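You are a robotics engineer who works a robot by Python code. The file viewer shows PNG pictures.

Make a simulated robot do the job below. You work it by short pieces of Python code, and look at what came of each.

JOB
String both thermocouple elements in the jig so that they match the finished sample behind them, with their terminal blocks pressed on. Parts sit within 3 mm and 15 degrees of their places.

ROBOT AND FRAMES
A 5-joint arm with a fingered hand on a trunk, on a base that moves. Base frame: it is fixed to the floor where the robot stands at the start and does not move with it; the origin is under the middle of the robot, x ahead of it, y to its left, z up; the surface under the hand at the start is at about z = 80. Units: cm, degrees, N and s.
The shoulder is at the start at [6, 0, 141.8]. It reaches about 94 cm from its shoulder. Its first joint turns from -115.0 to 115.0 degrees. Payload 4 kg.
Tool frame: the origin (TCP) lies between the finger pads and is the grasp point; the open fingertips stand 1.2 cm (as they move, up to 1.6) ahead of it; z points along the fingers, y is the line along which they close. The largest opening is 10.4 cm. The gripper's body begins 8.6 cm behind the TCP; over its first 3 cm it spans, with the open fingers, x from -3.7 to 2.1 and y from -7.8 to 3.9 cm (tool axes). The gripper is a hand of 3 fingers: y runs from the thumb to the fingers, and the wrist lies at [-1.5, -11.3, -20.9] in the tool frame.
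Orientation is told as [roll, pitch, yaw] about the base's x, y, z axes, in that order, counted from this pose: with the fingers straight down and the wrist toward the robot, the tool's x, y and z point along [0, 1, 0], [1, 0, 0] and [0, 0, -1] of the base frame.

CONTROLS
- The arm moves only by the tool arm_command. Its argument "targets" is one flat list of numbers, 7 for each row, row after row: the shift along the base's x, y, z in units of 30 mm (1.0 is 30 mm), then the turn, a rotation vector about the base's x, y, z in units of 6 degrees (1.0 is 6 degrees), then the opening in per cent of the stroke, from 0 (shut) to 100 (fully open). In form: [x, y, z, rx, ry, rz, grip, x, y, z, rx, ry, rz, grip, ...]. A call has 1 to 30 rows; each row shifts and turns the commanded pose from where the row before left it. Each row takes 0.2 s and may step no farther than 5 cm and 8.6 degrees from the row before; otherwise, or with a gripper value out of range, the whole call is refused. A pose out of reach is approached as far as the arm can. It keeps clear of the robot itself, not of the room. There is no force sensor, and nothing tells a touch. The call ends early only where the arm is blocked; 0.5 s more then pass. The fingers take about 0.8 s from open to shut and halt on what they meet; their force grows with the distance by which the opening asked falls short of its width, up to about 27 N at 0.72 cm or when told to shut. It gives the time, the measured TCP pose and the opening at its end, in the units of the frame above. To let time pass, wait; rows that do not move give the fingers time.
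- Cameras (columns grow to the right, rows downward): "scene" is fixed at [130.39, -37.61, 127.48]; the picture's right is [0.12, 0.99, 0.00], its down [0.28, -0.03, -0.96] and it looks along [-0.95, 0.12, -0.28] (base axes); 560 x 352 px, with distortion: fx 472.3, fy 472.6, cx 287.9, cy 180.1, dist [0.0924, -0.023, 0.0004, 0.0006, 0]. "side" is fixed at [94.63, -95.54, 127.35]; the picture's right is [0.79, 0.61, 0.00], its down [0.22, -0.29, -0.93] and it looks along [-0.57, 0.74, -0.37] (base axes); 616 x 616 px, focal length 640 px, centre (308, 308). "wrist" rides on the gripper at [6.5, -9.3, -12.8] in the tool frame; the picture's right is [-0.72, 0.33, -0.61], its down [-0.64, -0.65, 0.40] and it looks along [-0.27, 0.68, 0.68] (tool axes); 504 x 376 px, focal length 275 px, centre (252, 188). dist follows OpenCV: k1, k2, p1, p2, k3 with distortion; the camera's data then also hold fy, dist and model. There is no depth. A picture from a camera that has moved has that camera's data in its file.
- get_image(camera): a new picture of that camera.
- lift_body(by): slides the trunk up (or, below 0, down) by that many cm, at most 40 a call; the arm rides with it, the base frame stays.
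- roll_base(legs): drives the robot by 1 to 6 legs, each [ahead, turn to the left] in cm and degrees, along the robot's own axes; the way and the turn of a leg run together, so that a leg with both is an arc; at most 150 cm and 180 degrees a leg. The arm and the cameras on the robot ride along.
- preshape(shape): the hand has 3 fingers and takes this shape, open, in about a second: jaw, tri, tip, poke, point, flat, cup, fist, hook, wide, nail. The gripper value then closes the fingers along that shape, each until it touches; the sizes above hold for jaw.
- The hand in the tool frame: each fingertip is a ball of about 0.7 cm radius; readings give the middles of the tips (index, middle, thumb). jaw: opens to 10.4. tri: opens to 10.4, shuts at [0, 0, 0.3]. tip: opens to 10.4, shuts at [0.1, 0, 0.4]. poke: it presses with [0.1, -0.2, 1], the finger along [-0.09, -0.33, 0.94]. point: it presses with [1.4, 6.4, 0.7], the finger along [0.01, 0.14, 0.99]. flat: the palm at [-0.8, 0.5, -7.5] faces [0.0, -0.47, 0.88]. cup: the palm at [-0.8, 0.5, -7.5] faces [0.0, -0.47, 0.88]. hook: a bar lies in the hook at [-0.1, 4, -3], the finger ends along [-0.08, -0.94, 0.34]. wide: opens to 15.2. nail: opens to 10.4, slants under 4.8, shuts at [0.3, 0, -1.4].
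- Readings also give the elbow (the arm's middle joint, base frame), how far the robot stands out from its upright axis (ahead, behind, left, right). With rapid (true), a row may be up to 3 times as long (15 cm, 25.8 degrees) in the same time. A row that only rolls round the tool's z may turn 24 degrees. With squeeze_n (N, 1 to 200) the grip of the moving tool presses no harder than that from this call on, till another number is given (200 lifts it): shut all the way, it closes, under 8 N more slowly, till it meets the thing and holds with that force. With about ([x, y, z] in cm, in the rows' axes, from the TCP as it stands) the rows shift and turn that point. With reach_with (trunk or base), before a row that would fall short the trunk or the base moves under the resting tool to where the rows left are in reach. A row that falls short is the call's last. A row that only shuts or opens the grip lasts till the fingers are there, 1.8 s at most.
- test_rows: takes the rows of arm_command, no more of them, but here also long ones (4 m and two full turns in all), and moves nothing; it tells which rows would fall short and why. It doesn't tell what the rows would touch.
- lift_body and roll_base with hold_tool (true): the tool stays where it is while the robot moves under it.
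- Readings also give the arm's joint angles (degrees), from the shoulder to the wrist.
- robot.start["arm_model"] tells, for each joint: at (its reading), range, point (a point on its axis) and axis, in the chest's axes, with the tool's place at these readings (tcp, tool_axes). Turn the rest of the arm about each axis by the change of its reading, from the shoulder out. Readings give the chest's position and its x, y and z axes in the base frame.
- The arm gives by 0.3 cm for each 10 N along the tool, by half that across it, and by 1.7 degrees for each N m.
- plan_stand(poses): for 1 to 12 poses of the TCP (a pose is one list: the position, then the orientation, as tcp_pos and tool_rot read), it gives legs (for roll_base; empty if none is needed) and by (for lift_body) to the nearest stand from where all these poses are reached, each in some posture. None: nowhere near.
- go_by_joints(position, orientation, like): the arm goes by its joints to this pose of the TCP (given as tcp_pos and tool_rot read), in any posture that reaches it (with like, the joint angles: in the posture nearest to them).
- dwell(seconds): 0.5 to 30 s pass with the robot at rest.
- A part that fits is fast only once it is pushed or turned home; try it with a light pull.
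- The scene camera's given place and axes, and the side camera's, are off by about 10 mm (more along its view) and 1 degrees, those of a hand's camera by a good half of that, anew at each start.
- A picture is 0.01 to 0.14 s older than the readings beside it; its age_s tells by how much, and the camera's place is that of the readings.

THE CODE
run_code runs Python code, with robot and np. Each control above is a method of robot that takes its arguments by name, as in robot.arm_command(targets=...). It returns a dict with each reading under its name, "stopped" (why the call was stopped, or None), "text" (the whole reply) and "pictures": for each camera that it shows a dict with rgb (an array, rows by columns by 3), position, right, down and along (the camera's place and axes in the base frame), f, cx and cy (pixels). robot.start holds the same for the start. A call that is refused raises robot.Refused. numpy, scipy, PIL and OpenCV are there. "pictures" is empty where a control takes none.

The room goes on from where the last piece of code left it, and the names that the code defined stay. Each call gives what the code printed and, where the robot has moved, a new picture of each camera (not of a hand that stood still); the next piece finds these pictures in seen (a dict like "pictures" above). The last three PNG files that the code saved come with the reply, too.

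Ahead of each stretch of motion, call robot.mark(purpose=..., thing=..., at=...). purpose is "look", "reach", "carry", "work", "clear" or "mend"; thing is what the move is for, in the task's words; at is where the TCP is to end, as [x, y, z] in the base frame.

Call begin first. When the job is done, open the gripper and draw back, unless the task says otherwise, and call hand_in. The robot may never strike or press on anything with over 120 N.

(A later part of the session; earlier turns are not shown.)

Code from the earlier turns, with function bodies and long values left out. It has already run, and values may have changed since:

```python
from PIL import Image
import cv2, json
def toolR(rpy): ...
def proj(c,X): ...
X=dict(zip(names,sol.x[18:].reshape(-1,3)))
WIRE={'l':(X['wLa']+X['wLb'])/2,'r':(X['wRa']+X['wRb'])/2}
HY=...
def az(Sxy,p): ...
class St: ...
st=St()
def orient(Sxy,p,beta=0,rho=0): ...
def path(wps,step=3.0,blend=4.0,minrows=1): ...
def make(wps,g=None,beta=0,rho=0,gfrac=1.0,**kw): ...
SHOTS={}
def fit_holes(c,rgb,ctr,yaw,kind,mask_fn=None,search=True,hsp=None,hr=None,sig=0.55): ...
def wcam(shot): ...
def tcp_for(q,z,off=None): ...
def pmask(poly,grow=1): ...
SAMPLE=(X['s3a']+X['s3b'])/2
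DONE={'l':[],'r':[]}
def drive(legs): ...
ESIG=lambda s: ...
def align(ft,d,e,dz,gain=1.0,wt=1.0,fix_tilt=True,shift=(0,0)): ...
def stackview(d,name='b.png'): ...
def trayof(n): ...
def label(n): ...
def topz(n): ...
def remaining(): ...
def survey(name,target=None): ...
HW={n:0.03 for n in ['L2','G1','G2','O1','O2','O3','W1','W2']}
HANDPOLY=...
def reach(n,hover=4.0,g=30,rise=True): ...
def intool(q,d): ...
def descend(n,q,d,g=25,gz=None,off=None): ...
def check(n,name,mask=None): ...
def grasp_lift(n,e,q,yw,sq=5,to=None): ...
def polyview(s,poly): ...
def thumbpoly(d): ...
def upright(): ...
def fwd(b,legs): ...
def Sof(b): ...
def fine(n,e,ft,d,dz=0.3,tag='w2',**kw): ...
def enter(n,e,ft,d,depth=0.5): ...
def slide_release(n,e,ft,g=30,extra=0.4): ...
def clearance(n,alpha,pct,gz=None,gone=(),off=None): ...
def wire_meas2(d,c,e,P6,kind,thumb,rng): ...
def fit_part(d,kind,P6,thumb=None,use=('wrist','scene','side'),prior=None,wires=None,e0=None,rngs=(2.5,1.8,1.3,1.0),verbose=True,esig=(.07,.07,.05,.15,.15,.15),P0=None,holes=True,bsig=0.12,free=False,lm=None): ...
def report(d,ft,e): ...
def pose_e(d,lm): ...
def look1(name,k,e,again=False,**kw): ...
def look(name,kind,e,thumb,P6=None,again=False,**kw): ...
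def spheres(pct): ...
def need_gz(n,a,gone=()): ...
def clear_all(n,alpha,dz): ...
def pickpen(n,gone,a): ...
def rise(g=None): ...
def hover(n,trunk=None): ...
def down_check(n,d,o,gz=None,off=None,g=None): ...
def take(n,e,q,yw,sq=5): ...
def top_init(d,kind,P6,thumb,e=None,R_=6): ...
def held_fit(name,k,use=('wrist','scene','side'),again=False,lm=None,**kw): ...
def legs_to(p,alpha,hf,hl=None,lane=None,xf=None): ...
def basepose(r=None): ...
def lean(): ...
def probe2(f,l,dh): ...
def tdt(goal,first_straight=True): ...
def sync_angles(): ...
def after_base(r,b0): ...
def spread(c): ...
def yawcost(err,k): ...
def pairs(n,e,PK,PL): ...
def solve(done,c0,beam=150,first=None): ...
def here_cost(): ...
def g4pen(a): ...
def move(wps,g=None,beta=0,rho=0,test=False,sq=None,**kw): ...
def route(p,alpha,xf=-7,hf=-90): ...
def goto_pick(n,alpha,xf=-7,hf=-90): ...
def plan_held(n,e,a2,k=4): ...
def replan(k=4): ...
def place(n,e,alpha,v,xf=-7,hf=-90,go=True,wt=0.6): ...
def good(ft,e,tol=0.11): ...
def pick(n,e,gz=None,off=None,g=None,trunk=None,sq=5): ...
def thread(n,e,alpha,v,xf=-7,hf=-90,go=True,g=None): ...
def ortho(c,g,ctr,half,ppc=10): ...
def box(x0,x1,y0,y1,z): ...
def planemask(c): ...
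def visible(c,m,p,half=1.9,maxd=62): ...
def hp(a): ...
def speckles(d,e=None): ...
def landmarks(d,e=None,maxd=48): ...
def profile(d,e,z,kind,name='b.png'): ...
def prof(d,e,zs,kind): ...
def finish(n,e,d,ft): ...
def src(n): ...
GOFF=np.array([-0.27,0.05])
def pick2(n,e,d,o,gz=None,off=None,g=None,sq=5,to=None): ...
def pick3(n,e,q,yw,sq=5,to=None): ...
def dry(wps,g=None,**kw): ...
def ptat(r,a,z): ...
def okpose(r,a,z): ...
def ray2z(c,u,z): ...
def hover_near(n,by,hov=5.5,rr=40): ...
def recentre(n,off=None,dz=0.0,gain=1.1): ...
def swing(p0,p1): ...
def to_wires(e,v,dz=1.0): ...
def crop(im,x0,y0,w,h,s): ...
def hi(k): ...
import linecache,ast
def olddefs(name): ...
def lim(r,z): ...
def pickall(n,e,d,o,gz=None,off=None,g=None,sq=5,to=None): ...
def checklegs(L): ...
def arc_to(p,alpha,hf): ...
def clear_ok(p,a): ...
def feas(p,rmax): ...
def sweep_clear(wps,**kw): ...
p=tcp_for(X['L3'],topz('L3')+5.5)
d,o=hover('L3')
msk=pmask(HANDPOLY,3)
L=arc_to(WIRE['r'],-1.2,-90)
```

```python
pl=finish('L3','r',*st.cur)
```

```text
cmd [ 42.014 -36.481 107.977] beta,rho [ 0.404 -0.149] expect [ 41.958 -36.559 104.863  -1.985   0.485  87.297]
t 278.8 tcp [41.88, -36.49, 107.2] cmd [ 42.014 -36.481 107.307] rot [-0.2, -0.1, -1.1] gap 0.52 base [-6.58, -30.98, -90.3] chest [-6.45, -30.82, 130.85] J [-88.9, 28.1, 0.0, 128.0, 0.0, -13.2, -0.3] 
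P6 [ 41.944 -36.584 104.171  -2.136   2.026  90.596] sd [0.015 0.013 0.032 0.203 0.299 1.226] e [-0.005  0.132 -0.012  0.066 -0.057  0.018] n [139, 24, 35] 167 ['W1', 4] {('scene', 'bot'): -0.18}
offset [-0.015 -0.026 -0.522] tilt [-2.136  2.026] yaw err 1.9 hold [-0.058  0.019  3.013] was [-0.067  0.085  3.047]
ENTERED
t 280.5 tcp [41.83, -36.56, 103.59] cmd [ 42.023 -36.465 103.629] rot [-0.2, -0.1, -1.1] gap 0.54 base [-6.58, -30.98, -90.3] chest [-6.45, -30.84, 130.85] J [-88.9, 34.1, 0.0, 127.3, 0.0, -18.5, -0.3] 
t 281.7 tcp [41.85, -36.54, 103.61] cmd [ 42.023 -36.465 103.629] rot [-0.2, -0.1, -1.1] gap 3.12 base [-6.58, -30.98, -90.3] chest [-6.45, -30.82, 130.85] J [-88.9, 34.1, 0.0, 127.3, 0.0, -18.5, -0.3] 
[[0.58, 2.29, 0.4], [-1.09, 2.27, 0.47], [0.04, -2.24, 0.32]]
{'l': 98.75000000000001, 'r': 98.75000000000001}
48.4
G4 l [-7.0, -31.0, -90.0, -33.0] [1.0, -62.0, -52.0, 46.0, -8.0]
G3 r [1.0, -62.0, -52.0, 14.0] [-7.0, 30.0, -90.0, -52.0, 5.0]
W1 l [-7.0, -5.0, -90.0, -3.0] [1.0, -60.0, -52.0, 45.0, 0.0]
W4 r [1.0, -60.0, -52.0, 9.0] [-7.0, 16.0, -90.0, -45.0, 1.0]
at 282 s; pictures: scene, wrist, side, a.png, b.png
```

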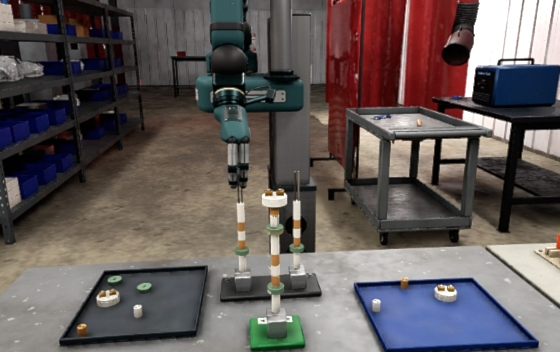

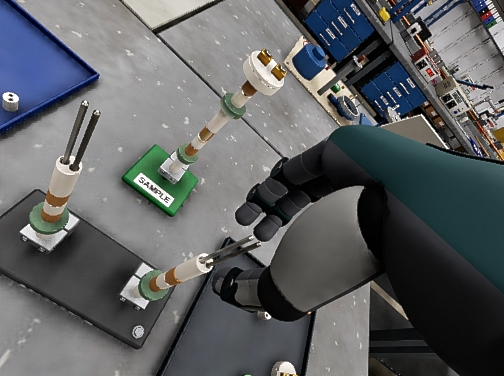

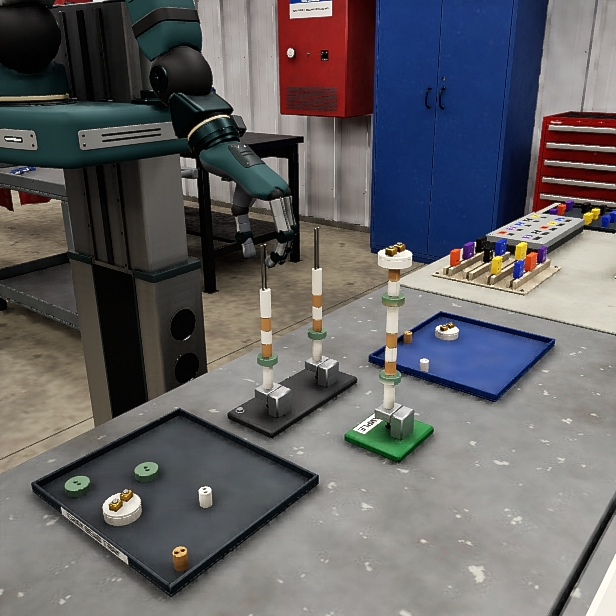

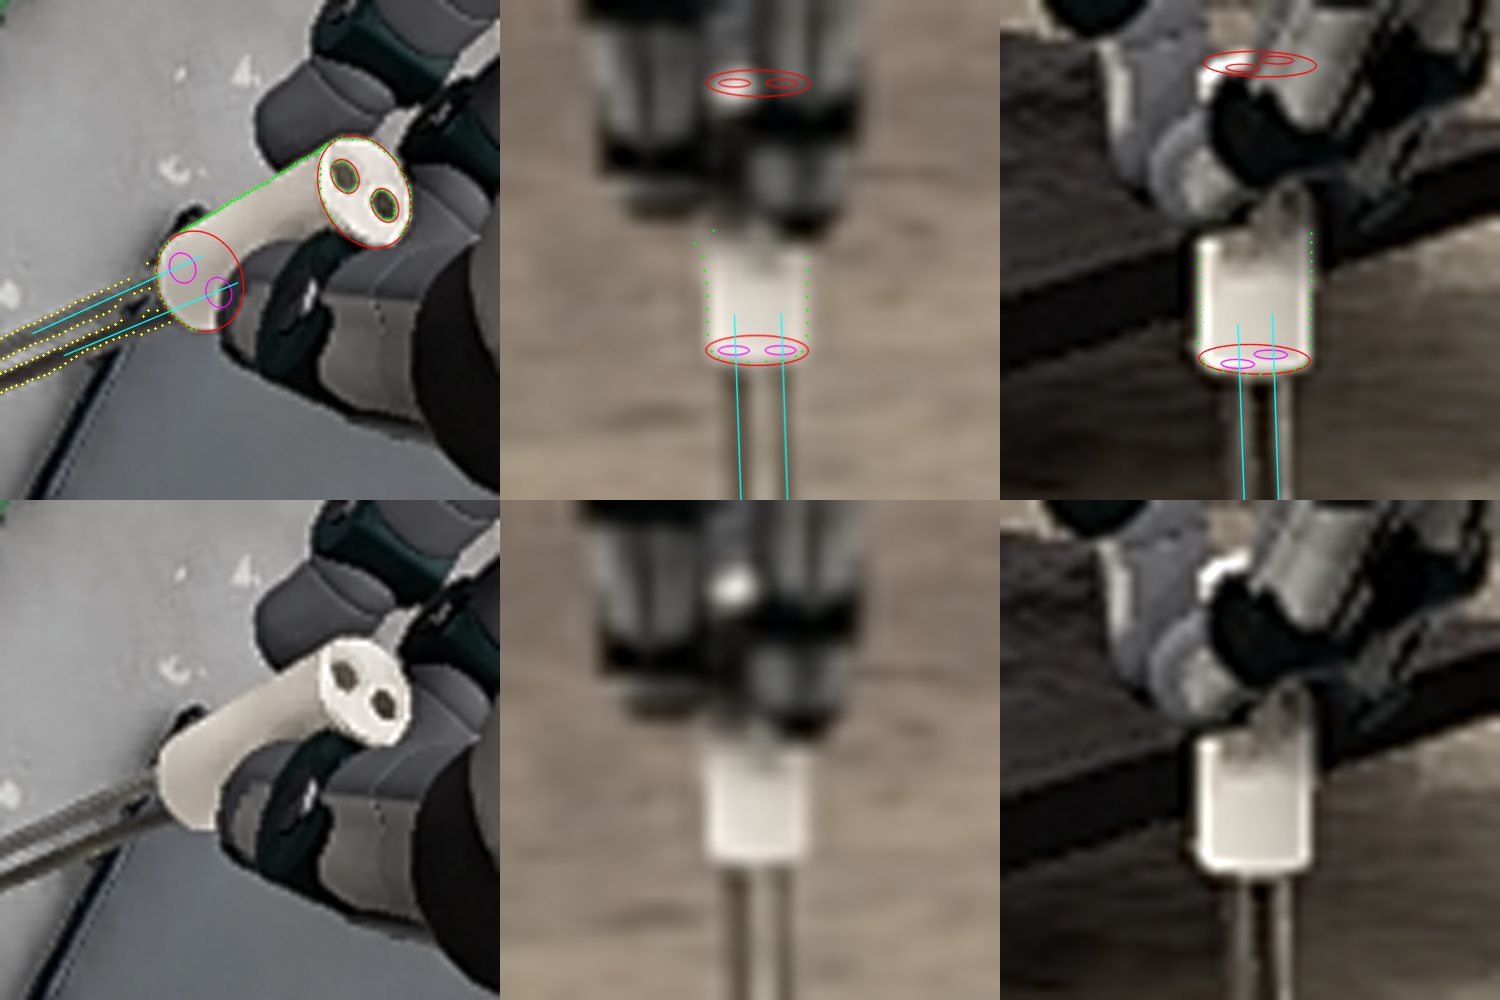

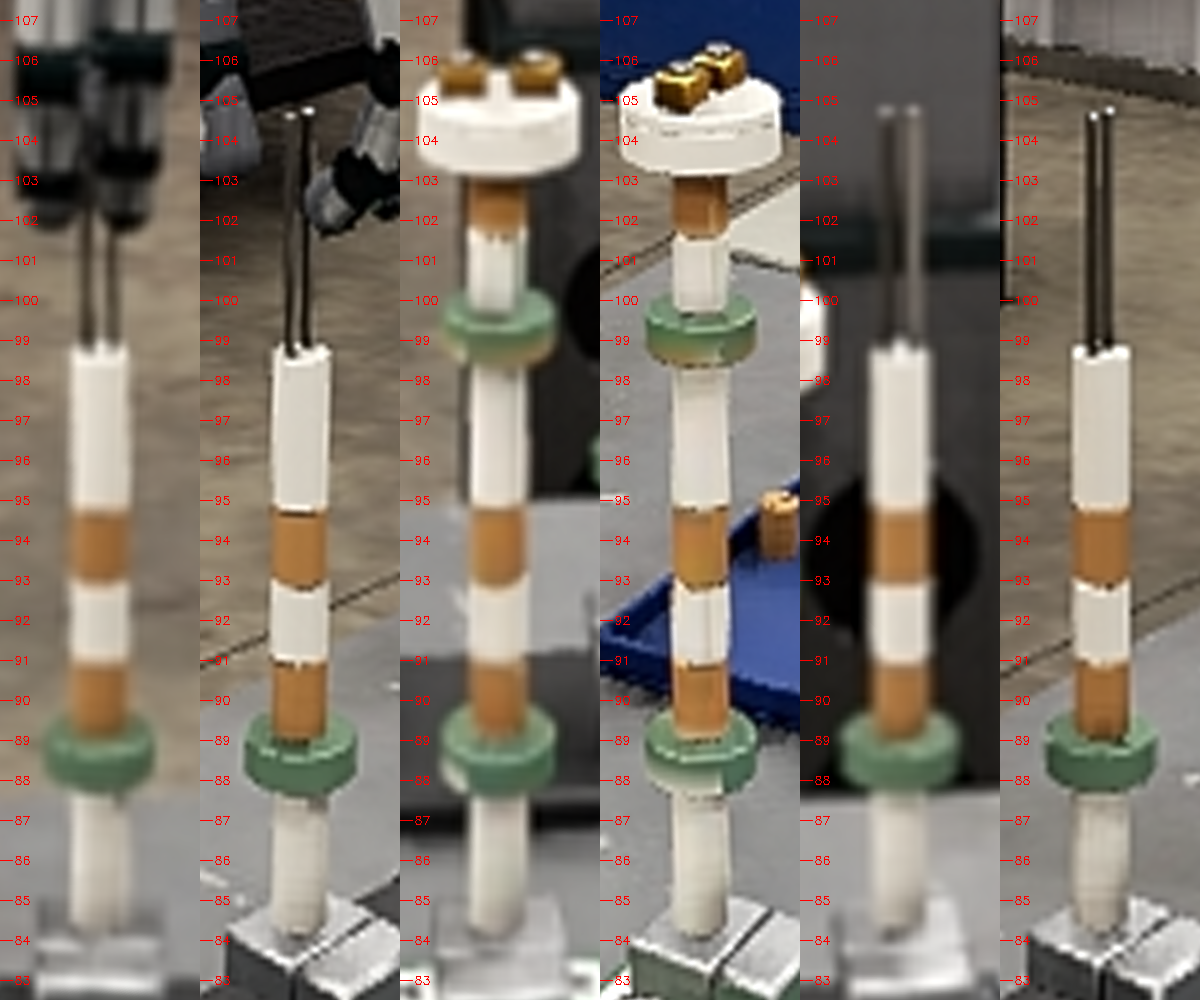

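```python
d,o=hover('G4'); print(o['G4'],HY['G4'])
```

```text
t 285.3 tcp [35.68, -62.94, 86.62] cmd [ 35.76  -62.82   86.864] rot [-0.1, 0.0, -33.4] gap 4.11 base [-6.58, -30.98, -90.3] chest [-6.45, -30.83, 130.85] J [-56.9, 63.3, 0.0, 112.8, 0.0, -33.1, -0.1] 
{'G3': ([-0.09, -0.03], 161.6, 0.07), 'G4': ([-0.1, -0.05], 4.4, 0.05), 'O6': ([-0.05, -0.03], 65.0, 0.08), 'W4': ([-0.09, -0.03], 143.6, 0.11)}
(array([ 35.547, -62.932,  81.366]), np.float64(4.399955186350858), np.float64(0.04835320630425151), np.float64(20.63598087221735)) 4.3999551863508515
at 285 s; pictures: scene, wrist, side
```

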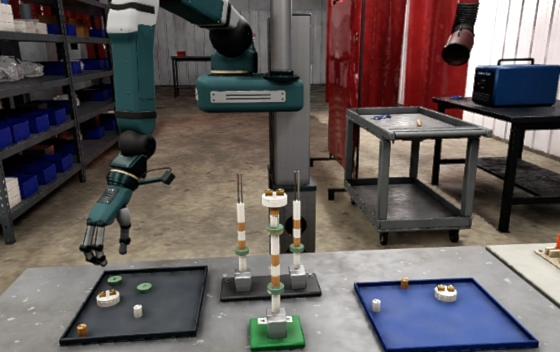

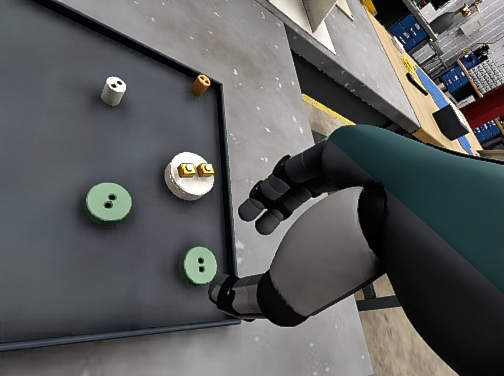

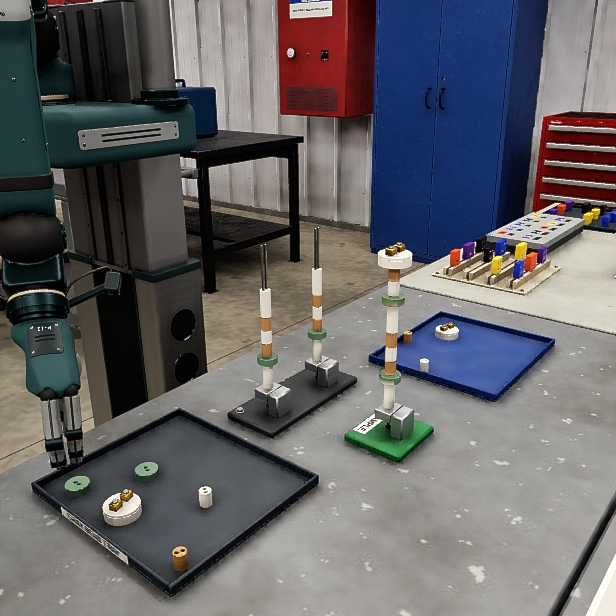

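```python
c=wcam(d); q=o['G4'][0]; im=d['wrist']['rgb']
# rectified view at the rim's top height
def ortho(c,im,x0,x1,y0,y1,z,s=80):
    xs=np.arange(x0,x1,1/s); ys=np.arange(y1,y0,-1/s); XX,YY=np.meshgrid(xs,ys); uv=proj(c,np.stack([XX,YY,0*XX+z],-1).reshape(-1,3)).astype(np.float32)
    a=cv2.remap(np.asarray(im,np.float32),uv[:,0].reshape(XX.shape),uv[:,1].reshape(XX.shape),cv2.INTER_CUBIC)
    return np.clip(255*(np.clip(a,0,255)/255)**0.6,0,255).astype(np.uint8)
x0,x1,y0,y1=31,42,-68,-59; a=ortho(c,im,x0,x1,y0,y1,81.25,100).copy(); P=lambda p:(int((p[0]-x0)*100),int((y1-p[1])*100))
for yy in range(y0,y1): cv2.putText(a,str(yy),(0,P((0,yy))[1]),0,0.5,(255,0,0)); cv2.line(a,(30,P((0,yy))[1]),(60,P((0,yy))[1]),(255,0,0))
cv2.line(a,P(X['tE']),P(X['tH']),(0,255,255),1); cv2.line(a,P(X['tE']),P(X['tF']),(0,255,255),1); cv2.circle(a,P(q),140,(255,0,0),1)
R=toolR([0,0,-33.4])
for off,g,col in (([-0.5,0.1],32,(255,255,0)),):
    p=q-R[:,0]*off[0]-R[:,1]*off[1]; hw=0.7+5.2*g/100
    for t in ([0.6,hw,0],[-1.1,hw,0],[0,-hw-0.1,0]): cv2.circle(a,P(p+R@t),70,col,1)
Image.fromarray(a).save('a.png'); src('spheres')
```

```text
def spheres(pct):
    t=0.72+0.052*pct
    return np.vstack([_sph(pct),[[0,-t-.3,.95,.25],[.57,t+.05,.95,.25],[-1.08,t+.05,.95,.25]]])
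at 285 s; pictures: a.png
```

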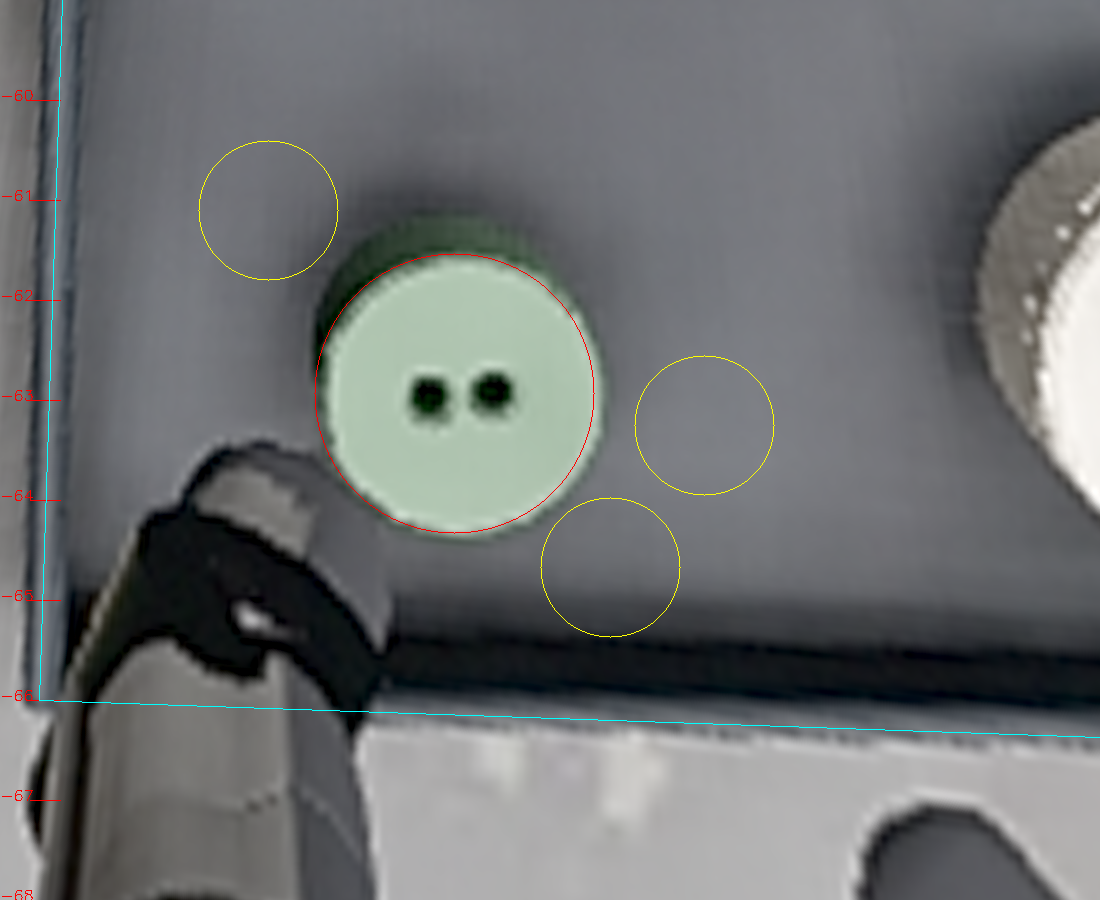

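```python
G4OFF=np.array([-0.45,0.08])
ok,d,q,yw=down_check('G4',d,o,off=G4OFF,g=33); st.last=(d,q,yw); print(ok)
if ok: res=pick3('G4','l',q,yw)
```

```text
clearance {'rim': -0.01, 'B2': 1.24, 'G3': 4.94}
t 286.7 tcp [35.98, -62.56, 81.56] cmd [ 35.931 -62.43   81.64 ] rot [0.3, 0.1, -33.1] gap 3.45 base [-6.58, -30.98, -90.3] chest [-6.45, -30.83, 130.85] J [-57.4, 71.9, 0.0, 106.5, 0.0, -35.3, 0.3] 
part in tool [-0.514  0.08   0.311] yaw 6.8 err 0.11
True
hold before closing [-0.517  0.081  1.311]
t 287.4 tcp [35.79, -62.44, 81.67] cmd [ 35.931 -62.43   81.64 ] rot [0.3, 0.1, -33.1] gap 1.93 base [-6.58, -30.98, -90.3] chest [-6.47, -30.81, 130.85] J [-57.4, 71.8, 0.0, 106.6, 0.0, -35.3, 0.3] 
[[0.59, 1.62, 0.45], [-1.11, 1.71, 0.52], [0.0, -2.12, 0.33]]
t 289.8 tcp [35.8, -62.36, 108.67] cmd [ 35.931 -62.43  108.811] rot [0.2, 0.2, -33.1] gap 1.95 base [-6.58, -30.98, -90.3] chest [-6.47, -30.82, 130.85] J [-57.5, 26.8, 0.0, 126.1, 0.0, -9.8, 0.4] 
Traceback (most recent call last):
  File "code111", line 4, in <module>
    if ok: res=pick3('G4','l',q,yw)
               ~~~~~^^^^^^^^^^^^^^^
  File "code73", line 8, in pick3
    d=shoot(n+'u'); d,ft,a2=held_fit(n+'u',n[0],again=True,lm=landmarks(d)); v,a2u=upright()
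                                                              ~~~~~~~~~^^^
  File "code67", line 32, in landmarks
    sp=speckles(d,e)
  File "code66", line 41, in speckles
    r_=cv2.matchTemplate(hp(ortho(c,g,p,2.0)),v_['patch'],cv2.TM_CCOEFF_NORMED); i,j=np.unravel_index(r_.argmax(),r_.shape)
                            ~~~~~^^^^^^^^^^^
TypeError: ortho() missing 3 required positional arguments: 'y0', 'y1', and 'z'
at 290 s; pictures: scene, wrist, side, b.png
```

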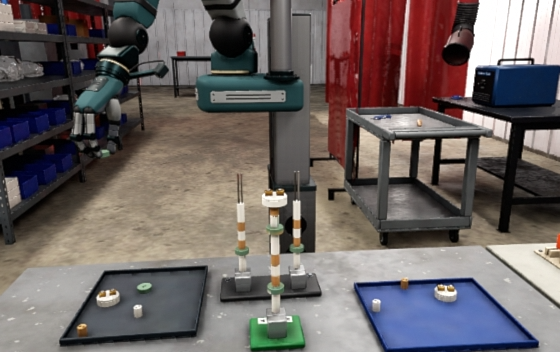

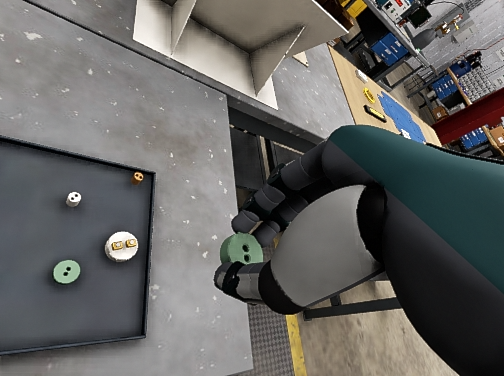

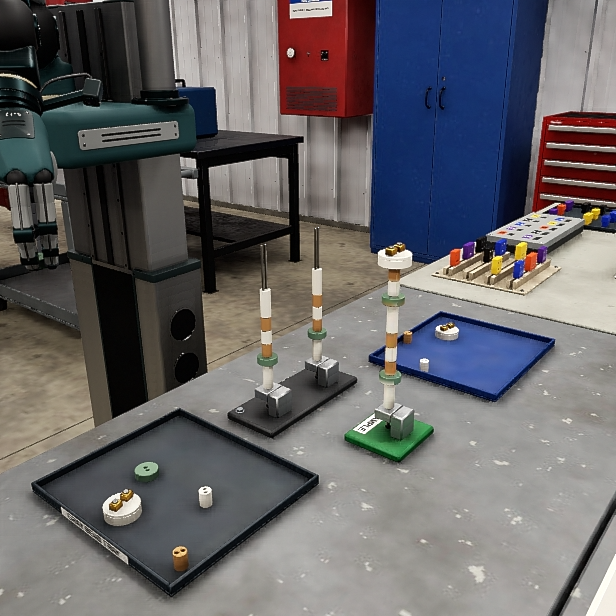

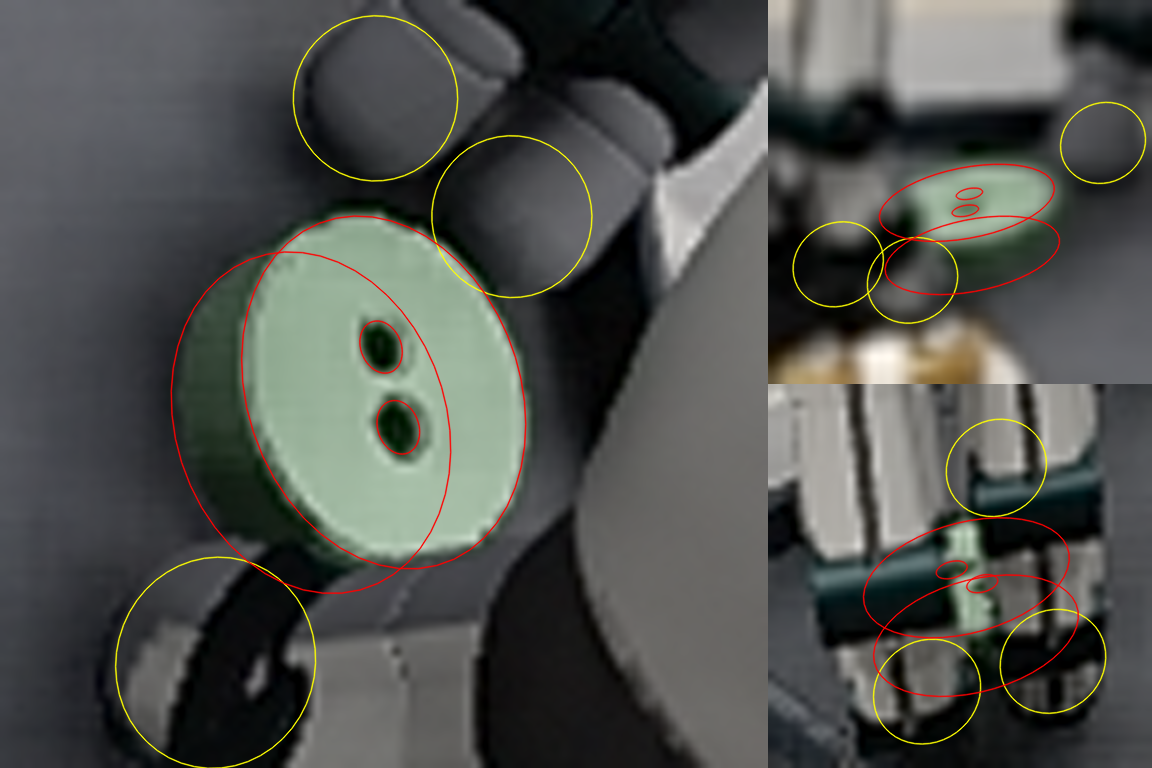

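```python
ortho2=ortho; od=olddefs('ortho'); print([i for i,_ in od]); exec(od[-2][1])
# any other top-level function that a later variable has shadowed?
import types
for i in range(1,200):
    s_=''.join(linecache.getlines('code%d'%i))
    if not s_: continue
    try: t_=ast.parse(s_)
    except: continue
    for nd in t_.body:
        if isinstance(nd,ast.FunctionDef) and not isinstance(globals().get(nd.name),types.FunctionType): print('shadowed',nd.name,i)
for nm in ('arc_to','checklegs','sweep_clear','lim','pickall','hover_near','olddefs'): print(nm,[i for i,_ in olddefs(nm)])
d=SHOTS['G4u']; d,ft,a2=held_fit('G4u','G',again=True,lm=landmarks(d)); best=plan_held('G4','l',a2)
print(route(WIRE['l'],47,1.0,-52))
```

```text
[66, 110]
shadowed res 4
arc_to [98]
checklegs [98]
sweep_clear [105]
lim [94]
pickall [97]
hover_near [80]
olddefs [89]
top shift [-0.159  0.024  0.   ] dyaw -8 score 2074
P6 [ 35.512 -62.794 107.409  -0.021  -0.416   1.704] sd [0.046 0.05  0.044 0.515 0.549 1.465] e [-0.103 -0.028  0.032  0.036  0.044 -0.017] n [118, 7, 1] None ['G3', 'O6', 'W4', 7] {('wrist', 'side'): 0.23, ('scene', 'bot'): -0.33}
hold [-0.48  -0.119  1.23 ] tilt [-0.021 -0.416] yaw change in grip -5.1 needed bearing 53.9
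[(46.3, [1.0, -62.0, -52.0], 46.2)]
G3 r [1.0, -62.0, -52.0, 14.0] [-7.0, 30.0, -90.0, -52.0, 6.0]
W1 l [-7.0, -6.0, -90.0, -2.0] [1.0, -61.0, -52.0, 45.0, 0.0]
W4 r [1.0, -61.0, -52.0, 11.0] [-7.0, 14.0, -90.0, -44.0, 1.0]
O1 l [-7.0, 14.0, -90.0, -14.0] [-7.0, -28.0, -90.0, 8.0, -1.0]
legs [[8.8, -0.2], [23.9, 38.5]] end [  1.008 -61.825 -51.975] bearing 46.1 r 55.5 j1 -98.1
[[8.8, -0.2], [23.9, 38.5]]
at 290 s; pictures: a.png
```

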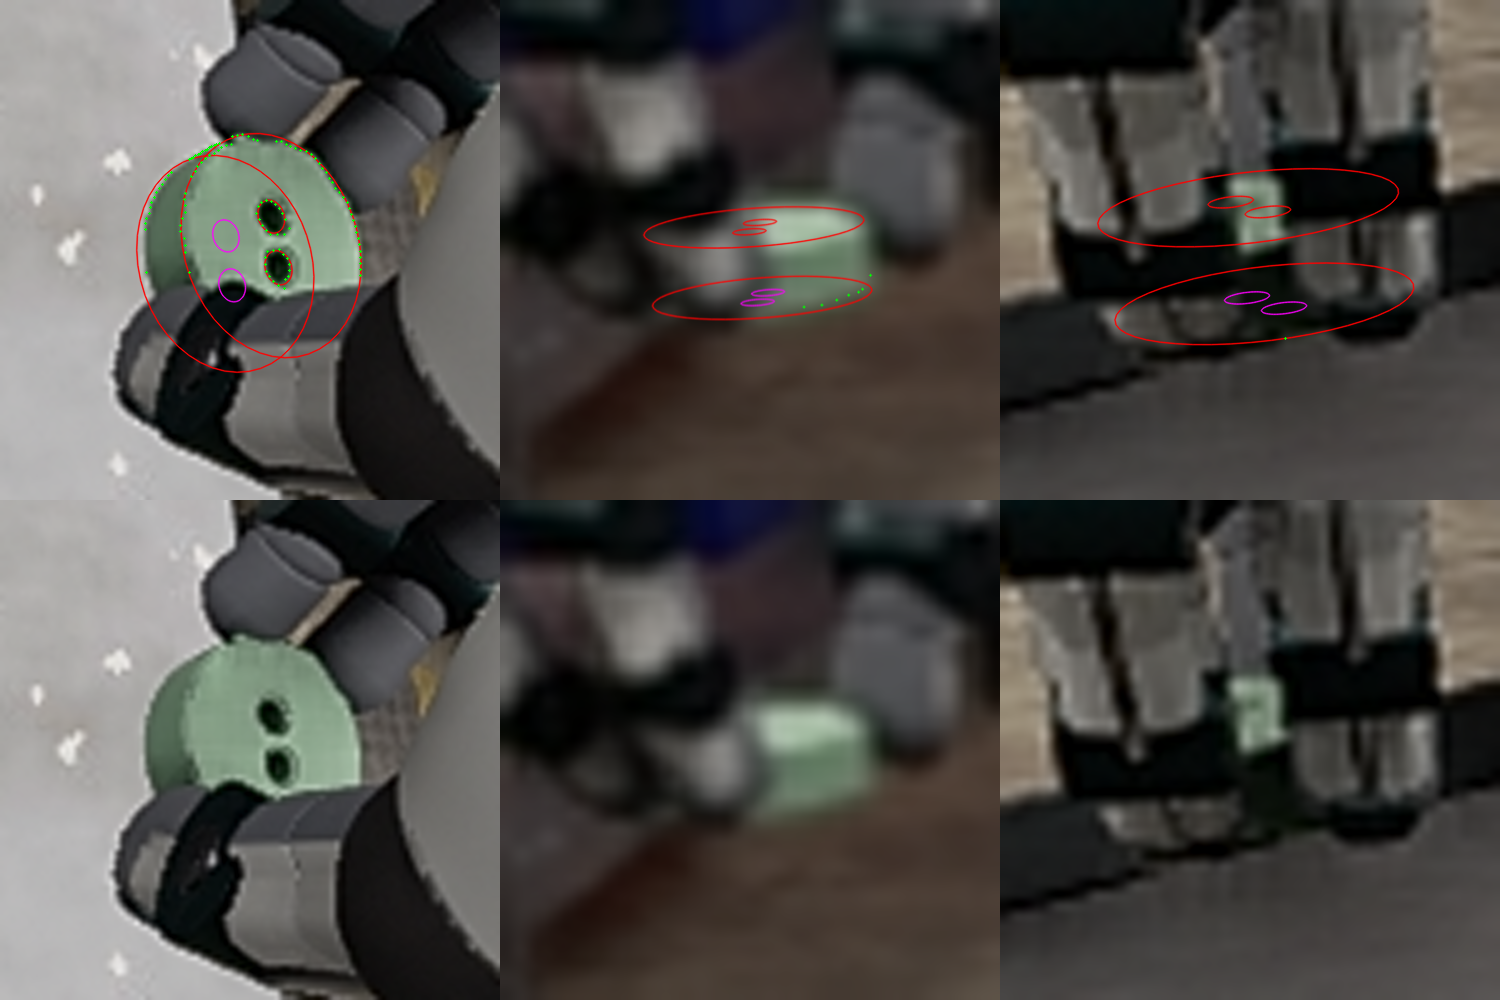

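```python
pl=thread('G4','l',47,np.array([0.0,-3.5]),xf=1.0,hf=-52)
```

```text
legs [[8.8, -0.2], [23.9, 38.5]] end [  1.008 -61.825 -51.975] bearing 46.1 r 55.5 j1 -98.1
t 292.9 tcp [53.74, -60.69, 108.72] cmd [ 53.74 -60.69 108.72] rot [-0.1, 0.1, 5.3] gap 2.12 base [0.76, -61.82, -52.3] chest [0.96, -61.99, 130.89] J [-57.4, 26.8, 0.0, 126.0, 0.0, -9.7, 0.0] 
base [  0.908 -61.964 -52.141] lean [ 0.023 -0.011]
beta,rho [-0.1   -0.075] rest [0.055 0.005 0.038]
t 295.7 tcp [41.74, -25.08, 107.0] cmd [ 41.787 -25.113 107.007] rot [-2.0, 0.3, 49.7] gap 2.07 base [0.76, -61.81, -52.3] chest [0.99, -61.94, 131.0] J [-99.0, 35.7, 0.0, 112.8, 0.0, -5.4, -3.4] 
bearing (np.float64(46.70703939553572), np.float64(55.78000926736819))
P6 [ 41.972 -25.424 105.732   0.974  -0.316  84.299] sd [0.045 0.016 0.033 0.577 0.592 1.452] e [-0.11   0.095  0.009 -0.065 -0.148  0.082] n [104, 12, 22] 49 ['O1', 'W1', 11] {('wrist', 'top'): -0.24, ('scene', 'bot'): -0.22, ('side', 'bot'): 0.16}
offset [-0.138  0.119  1.037] tilt [ 0.974 -0.316] yaw err -4.4 hold [-0.445 -0.097  1.234] was [-0.48  -0.119  1.23 ]
cmd [ 41.894 -25.216 106.257] beta,rho [-0.423 -5.954] expect [ 42.109 -25.544 104.996  -0.314  -1.089  86.282]
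t 296.6 tcp [41.85, -25.11, 106.17] cmd [ 41.894 -25.216 106.257] rot [-3.3, 0.4, 51.6] gap 2.07 base [0.76, -61.81, -52.3] chest [0.95, -61.96, 131.0] J [-99.0, 36.7, 0.0, 112.6, 0.0, -6.1, -5.7] 
P6 [ 42.193 -25.492 105.037  -0.054  -0.757  86.238] sd [0.036 0.015 0.034 0.551 0.582 1.438] e [ 0.159  0.093 -0.017 -0.025 -0.027 -0.014] n [108, 9, 25] 45 ['O1', 'W1', 11] {('wrist', 'top'): -0.16, ('scene', 'bot'): -0.21}
offset [0.084 0.051 0.341] tilt [-0.054 -0.757] yaw err -2.5 hold [-0.466 -0.061  1.289] was [-0.445 -0.097  1.234]
cmd [ 41.81  -25.267 106.085] beta,rho [-0.423 -5.954] expect [ 42.109 -25.544 104.866  -0.054  -0.757  86.265]
t 298.3 tcp [41.89, -25.21, 105.52] cmd [ 41.81  -25.267 105.415] rot [-3.3, 0.4, 51.6] gap 2.07 base [0.74, -61.79, -52.3] chest [0.95, -61.92, 131.0] J [-99.0, 37.6, 0.0, 112.7, 0.0, -7.2, -5.7] 
P6 [ 42.081 -25.569 104.236  -0.064  -0.172  85.228] sd [0.044 0.016 0.034 0.555 0.584 1.44 ] e [ 0.069  0.154  0.08  -0.044 -0.018 -0.02 ] n [106, 10, 21] 28 ['O1', 'W1', 11] {('scene', 'bot'): -0.35}
offset [-0.028 -0.025 -0.46 ] tilt [-0.064 -0.172] yaw err -3.5 hold [-0.443 -0.072  1.262] was [-0.466 -0.061  1.289]
ENTERED
t 299.7 tcp [41.86, -25.23, 104.06] cmd [ 41.827 -25.252 104.075] rot [-3.5, 0.3, 51.5] gap 2.07 base [0.74, -61.8, -52.3] chest [0.94, -61.92, 131.0] J [-98.9, 39.6, 0.0, 112.4, 0.0, -8.8, -5.8] 
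t 301.2 tcp [41.88, -25.27, 104.06] cmd [ 41.827 -25.252 104.075] rot [-3.5, 0.3, 51.3] gap 4.15 base [0.75, -61.8, -52.3] chest [0.95, -61.93, 131.0] J [-98.9, 39.6, 0.0, 112.4, 0.0, -8.7, -5.8] 
[[0.59, 2.66, 0.43], [-1.07, 2.71, 0.33], [0.03, -2.79, 0.21]]
{'l': 99.75000000000001, 'r': 98.75000000000001}
38.1
G3 r [1.0, -62.0, -52.0, 14.0] [-7.0, 30.0, -90.0, -52.0, 6.0]
W1 l [-7.0, -6.0, -90.0, -2.0] [1.0, -61.0, -52.0, 45.0, 0.0]
W4 r [1.0, -61.0, -52.0, 11.0] [-7.0, 14.0, -90.0, -44.0, 1.0]
O1 l [-7.0, 14.0, -90.0, -14.0] [-7.0, -28.0, -90.0, 8.0, -1.0]
at 301 s; pictures: scene, wrist, side, c.png, a.png, b.png
```

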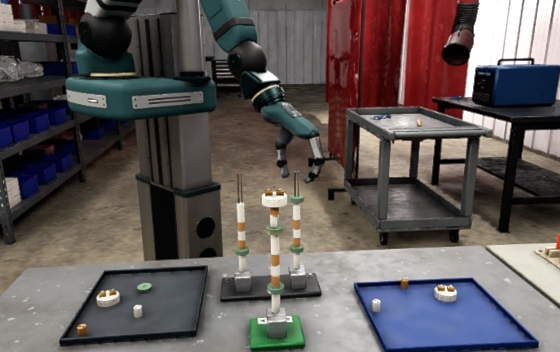

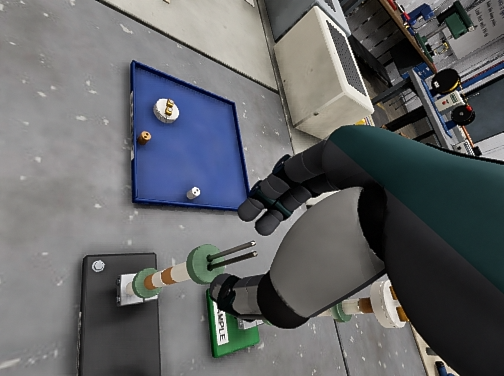

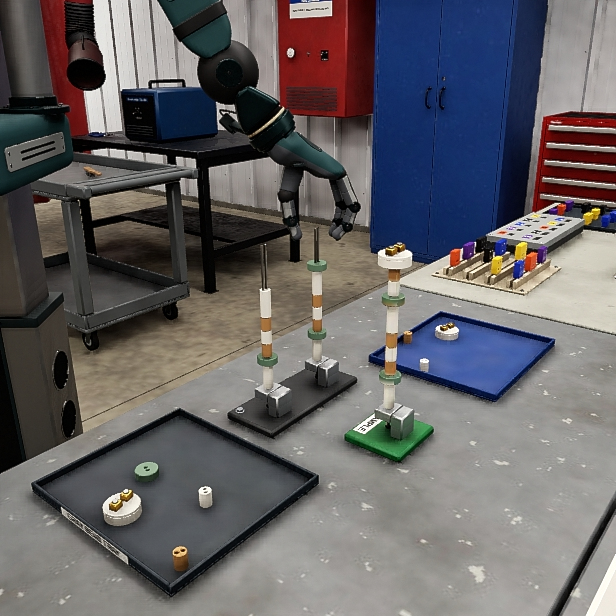

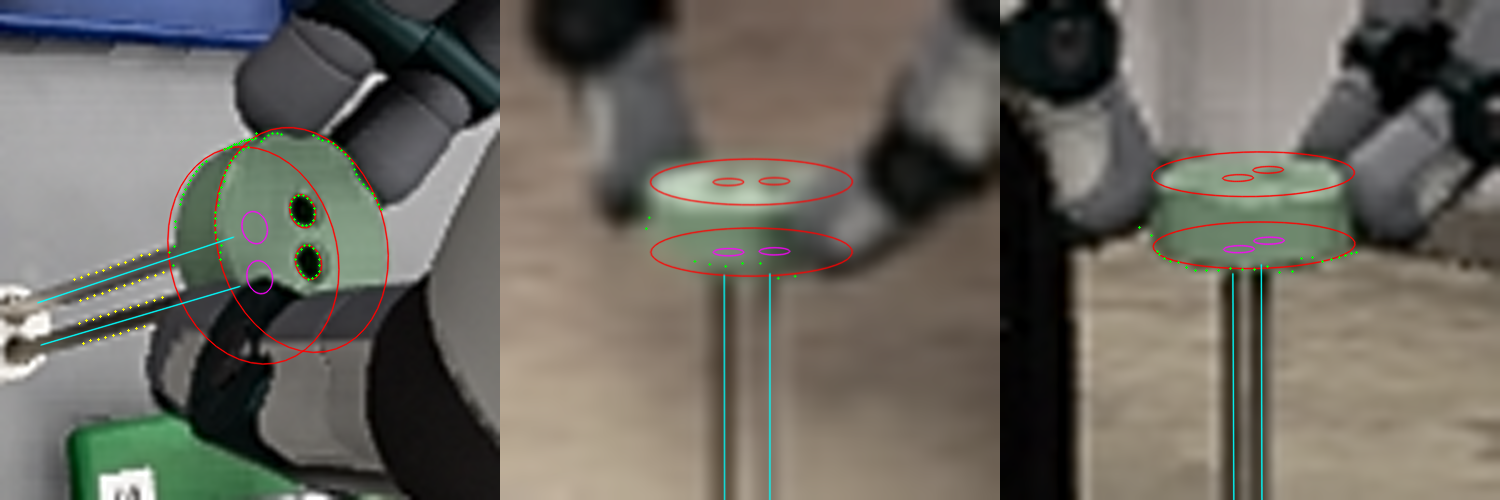

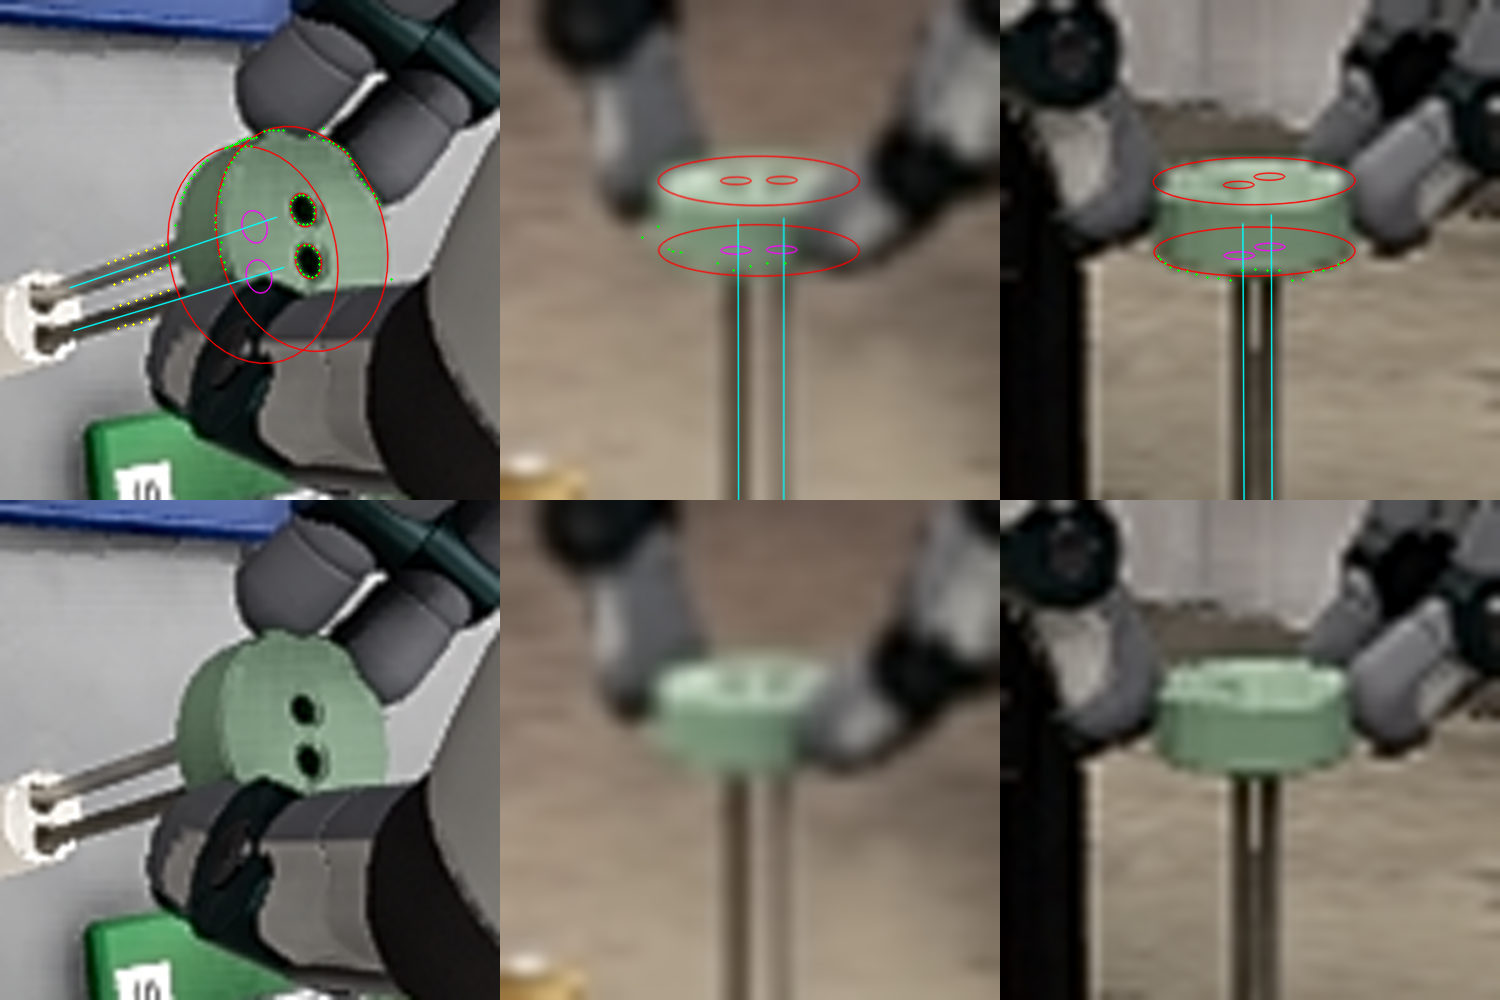

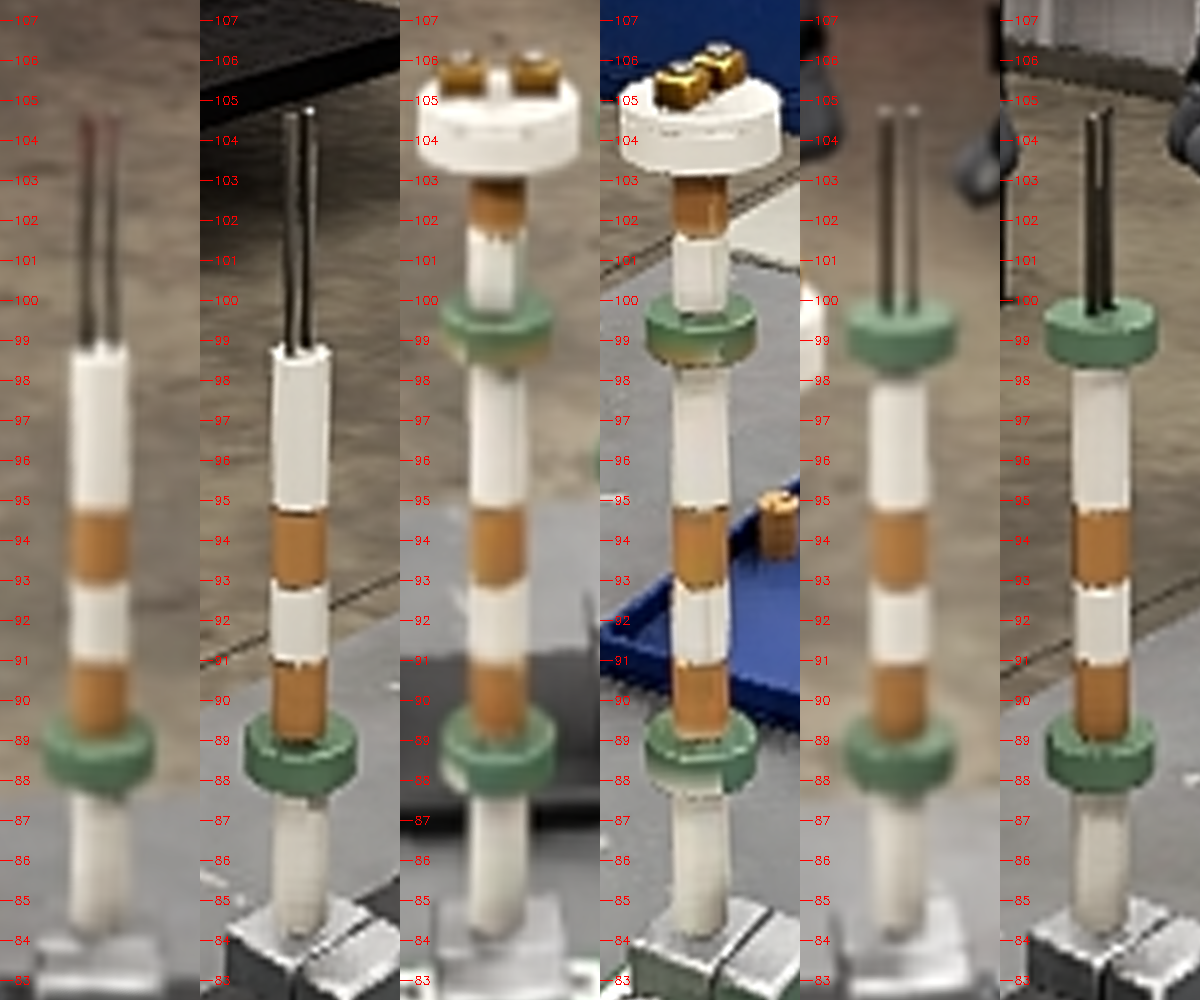

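```python
print(az(st.S,X['G3']))
d,o=hover_near('G3',0); print(o['G3'],HY['G3'])
ok,d,q,yw=down_check('G3',d,o,off=GOFF,g=34); st.last=(d,q,yw); print(ok)
if ok: res=pick3('G3','r',q,yw,to=ptat(43,14,0)[:2])
```

```text
(np.float64(14.159101479945903), np.float64(36.69946903814441))
Traceback (most recent call last):
  File "code114", line 3, in <module>
    d,o=hover_near('G3',0); print(o['G3'],HY['G3'])
        ~~~~~~~~~~^^^^^^^^
  File "code80", line 10, in hover_near
    move(wps,g=PCT[n[0]]+6,step=4.0,blend=4.0)
    ~~~~^^^^^^^^^^^^^^^^^^^^^^^^^^^^^^^^^^^^^^
  File "code62", line 7, in move
    if not t_.startswith('every row'): raise RuntimeError('dry run: '+t_)
                                       ^^^^^^^^^^^^^^^^^^^^^^^^^^^^^^^^^^
RuntimeError: dry run: would fall short: row 13, 14, 15, 16 (row 13: the arm would meet the robot's body; short by 1.3 cm and 0.0 degrees; the last pose is in reach with the trunk moved by 5.0 cm; with reach_with the robot looks for a place from which the rows are in reach)
fingertips at the last pose, as now bent (base frame): [[42.3, -55.0, 86.5], [42.7, -56.6, 86.5], [37.1, -56.9, 86.7]]
at 301 s; pictures: scene, wrist, side
```

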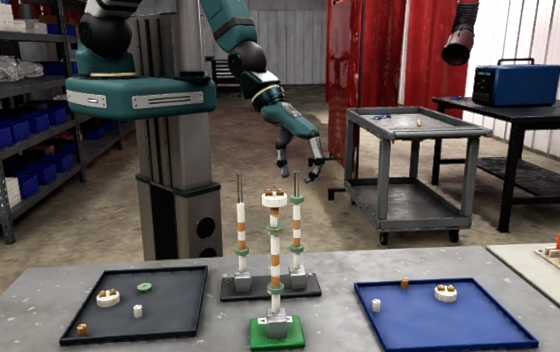

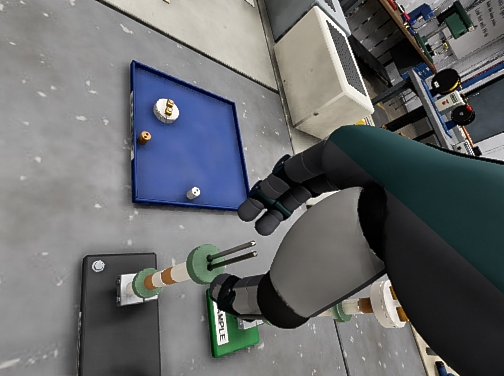

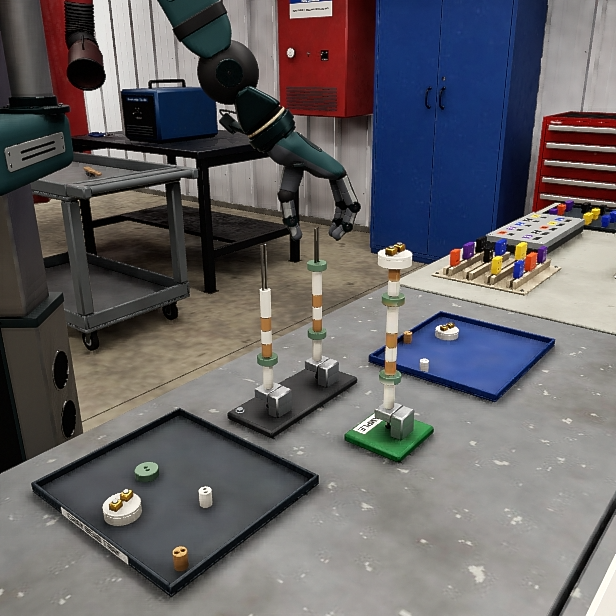

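```python
def okpose(r,a,z):
    rows,_,_=make([np.r_[st.p[:2],109],ptat(50,a,109),ptat(50,a,z),ptat(r,a,z)],30,0,0,step=6,blend=0.1)
    t=robot.test_rows(targets=[float(v) for v in rows.ravel()])['text']; return t.startswith('every row'),t
for z in (110,104,100,96,93,90,87,84,81.5,78):
    lo,hi_=28,48; why=''
    for i in range(6):
        m=(lo+hi_)/2; ok,t=okpose(m,14.2,z)
        if ok: hi_=m
        else: lo=m; why=t[25:75]
    print(z,round(hi_,1),why)
```

```text
110 38.3 (row 11: joint 3 at its end (1 is at the shoulder)
104 37.7 (row 11: joint 3 at its end (1 is at the shoulder)
100 38.0 (row 12: the arm would meet the robot's body; shor
96 38.3 (row 13: the arm would meet the robot's body; shor
93 38.3 (row 13: the arm would meet the robot's body; shor
90 38.0 (row 14: the arm would meet the robot's body; shor
87 37.1 (row 14: the arm would meet the robot's body; shor
84 35.8 (row 15: the arm would meet the robot's body; shor
81.5 34.2 (row 16: the arm would meet the robot's body; shor
78 31.1 (row 17: the arm would meet the robot's body; shor
at 301 s; pictures: scene, wrist, side
```

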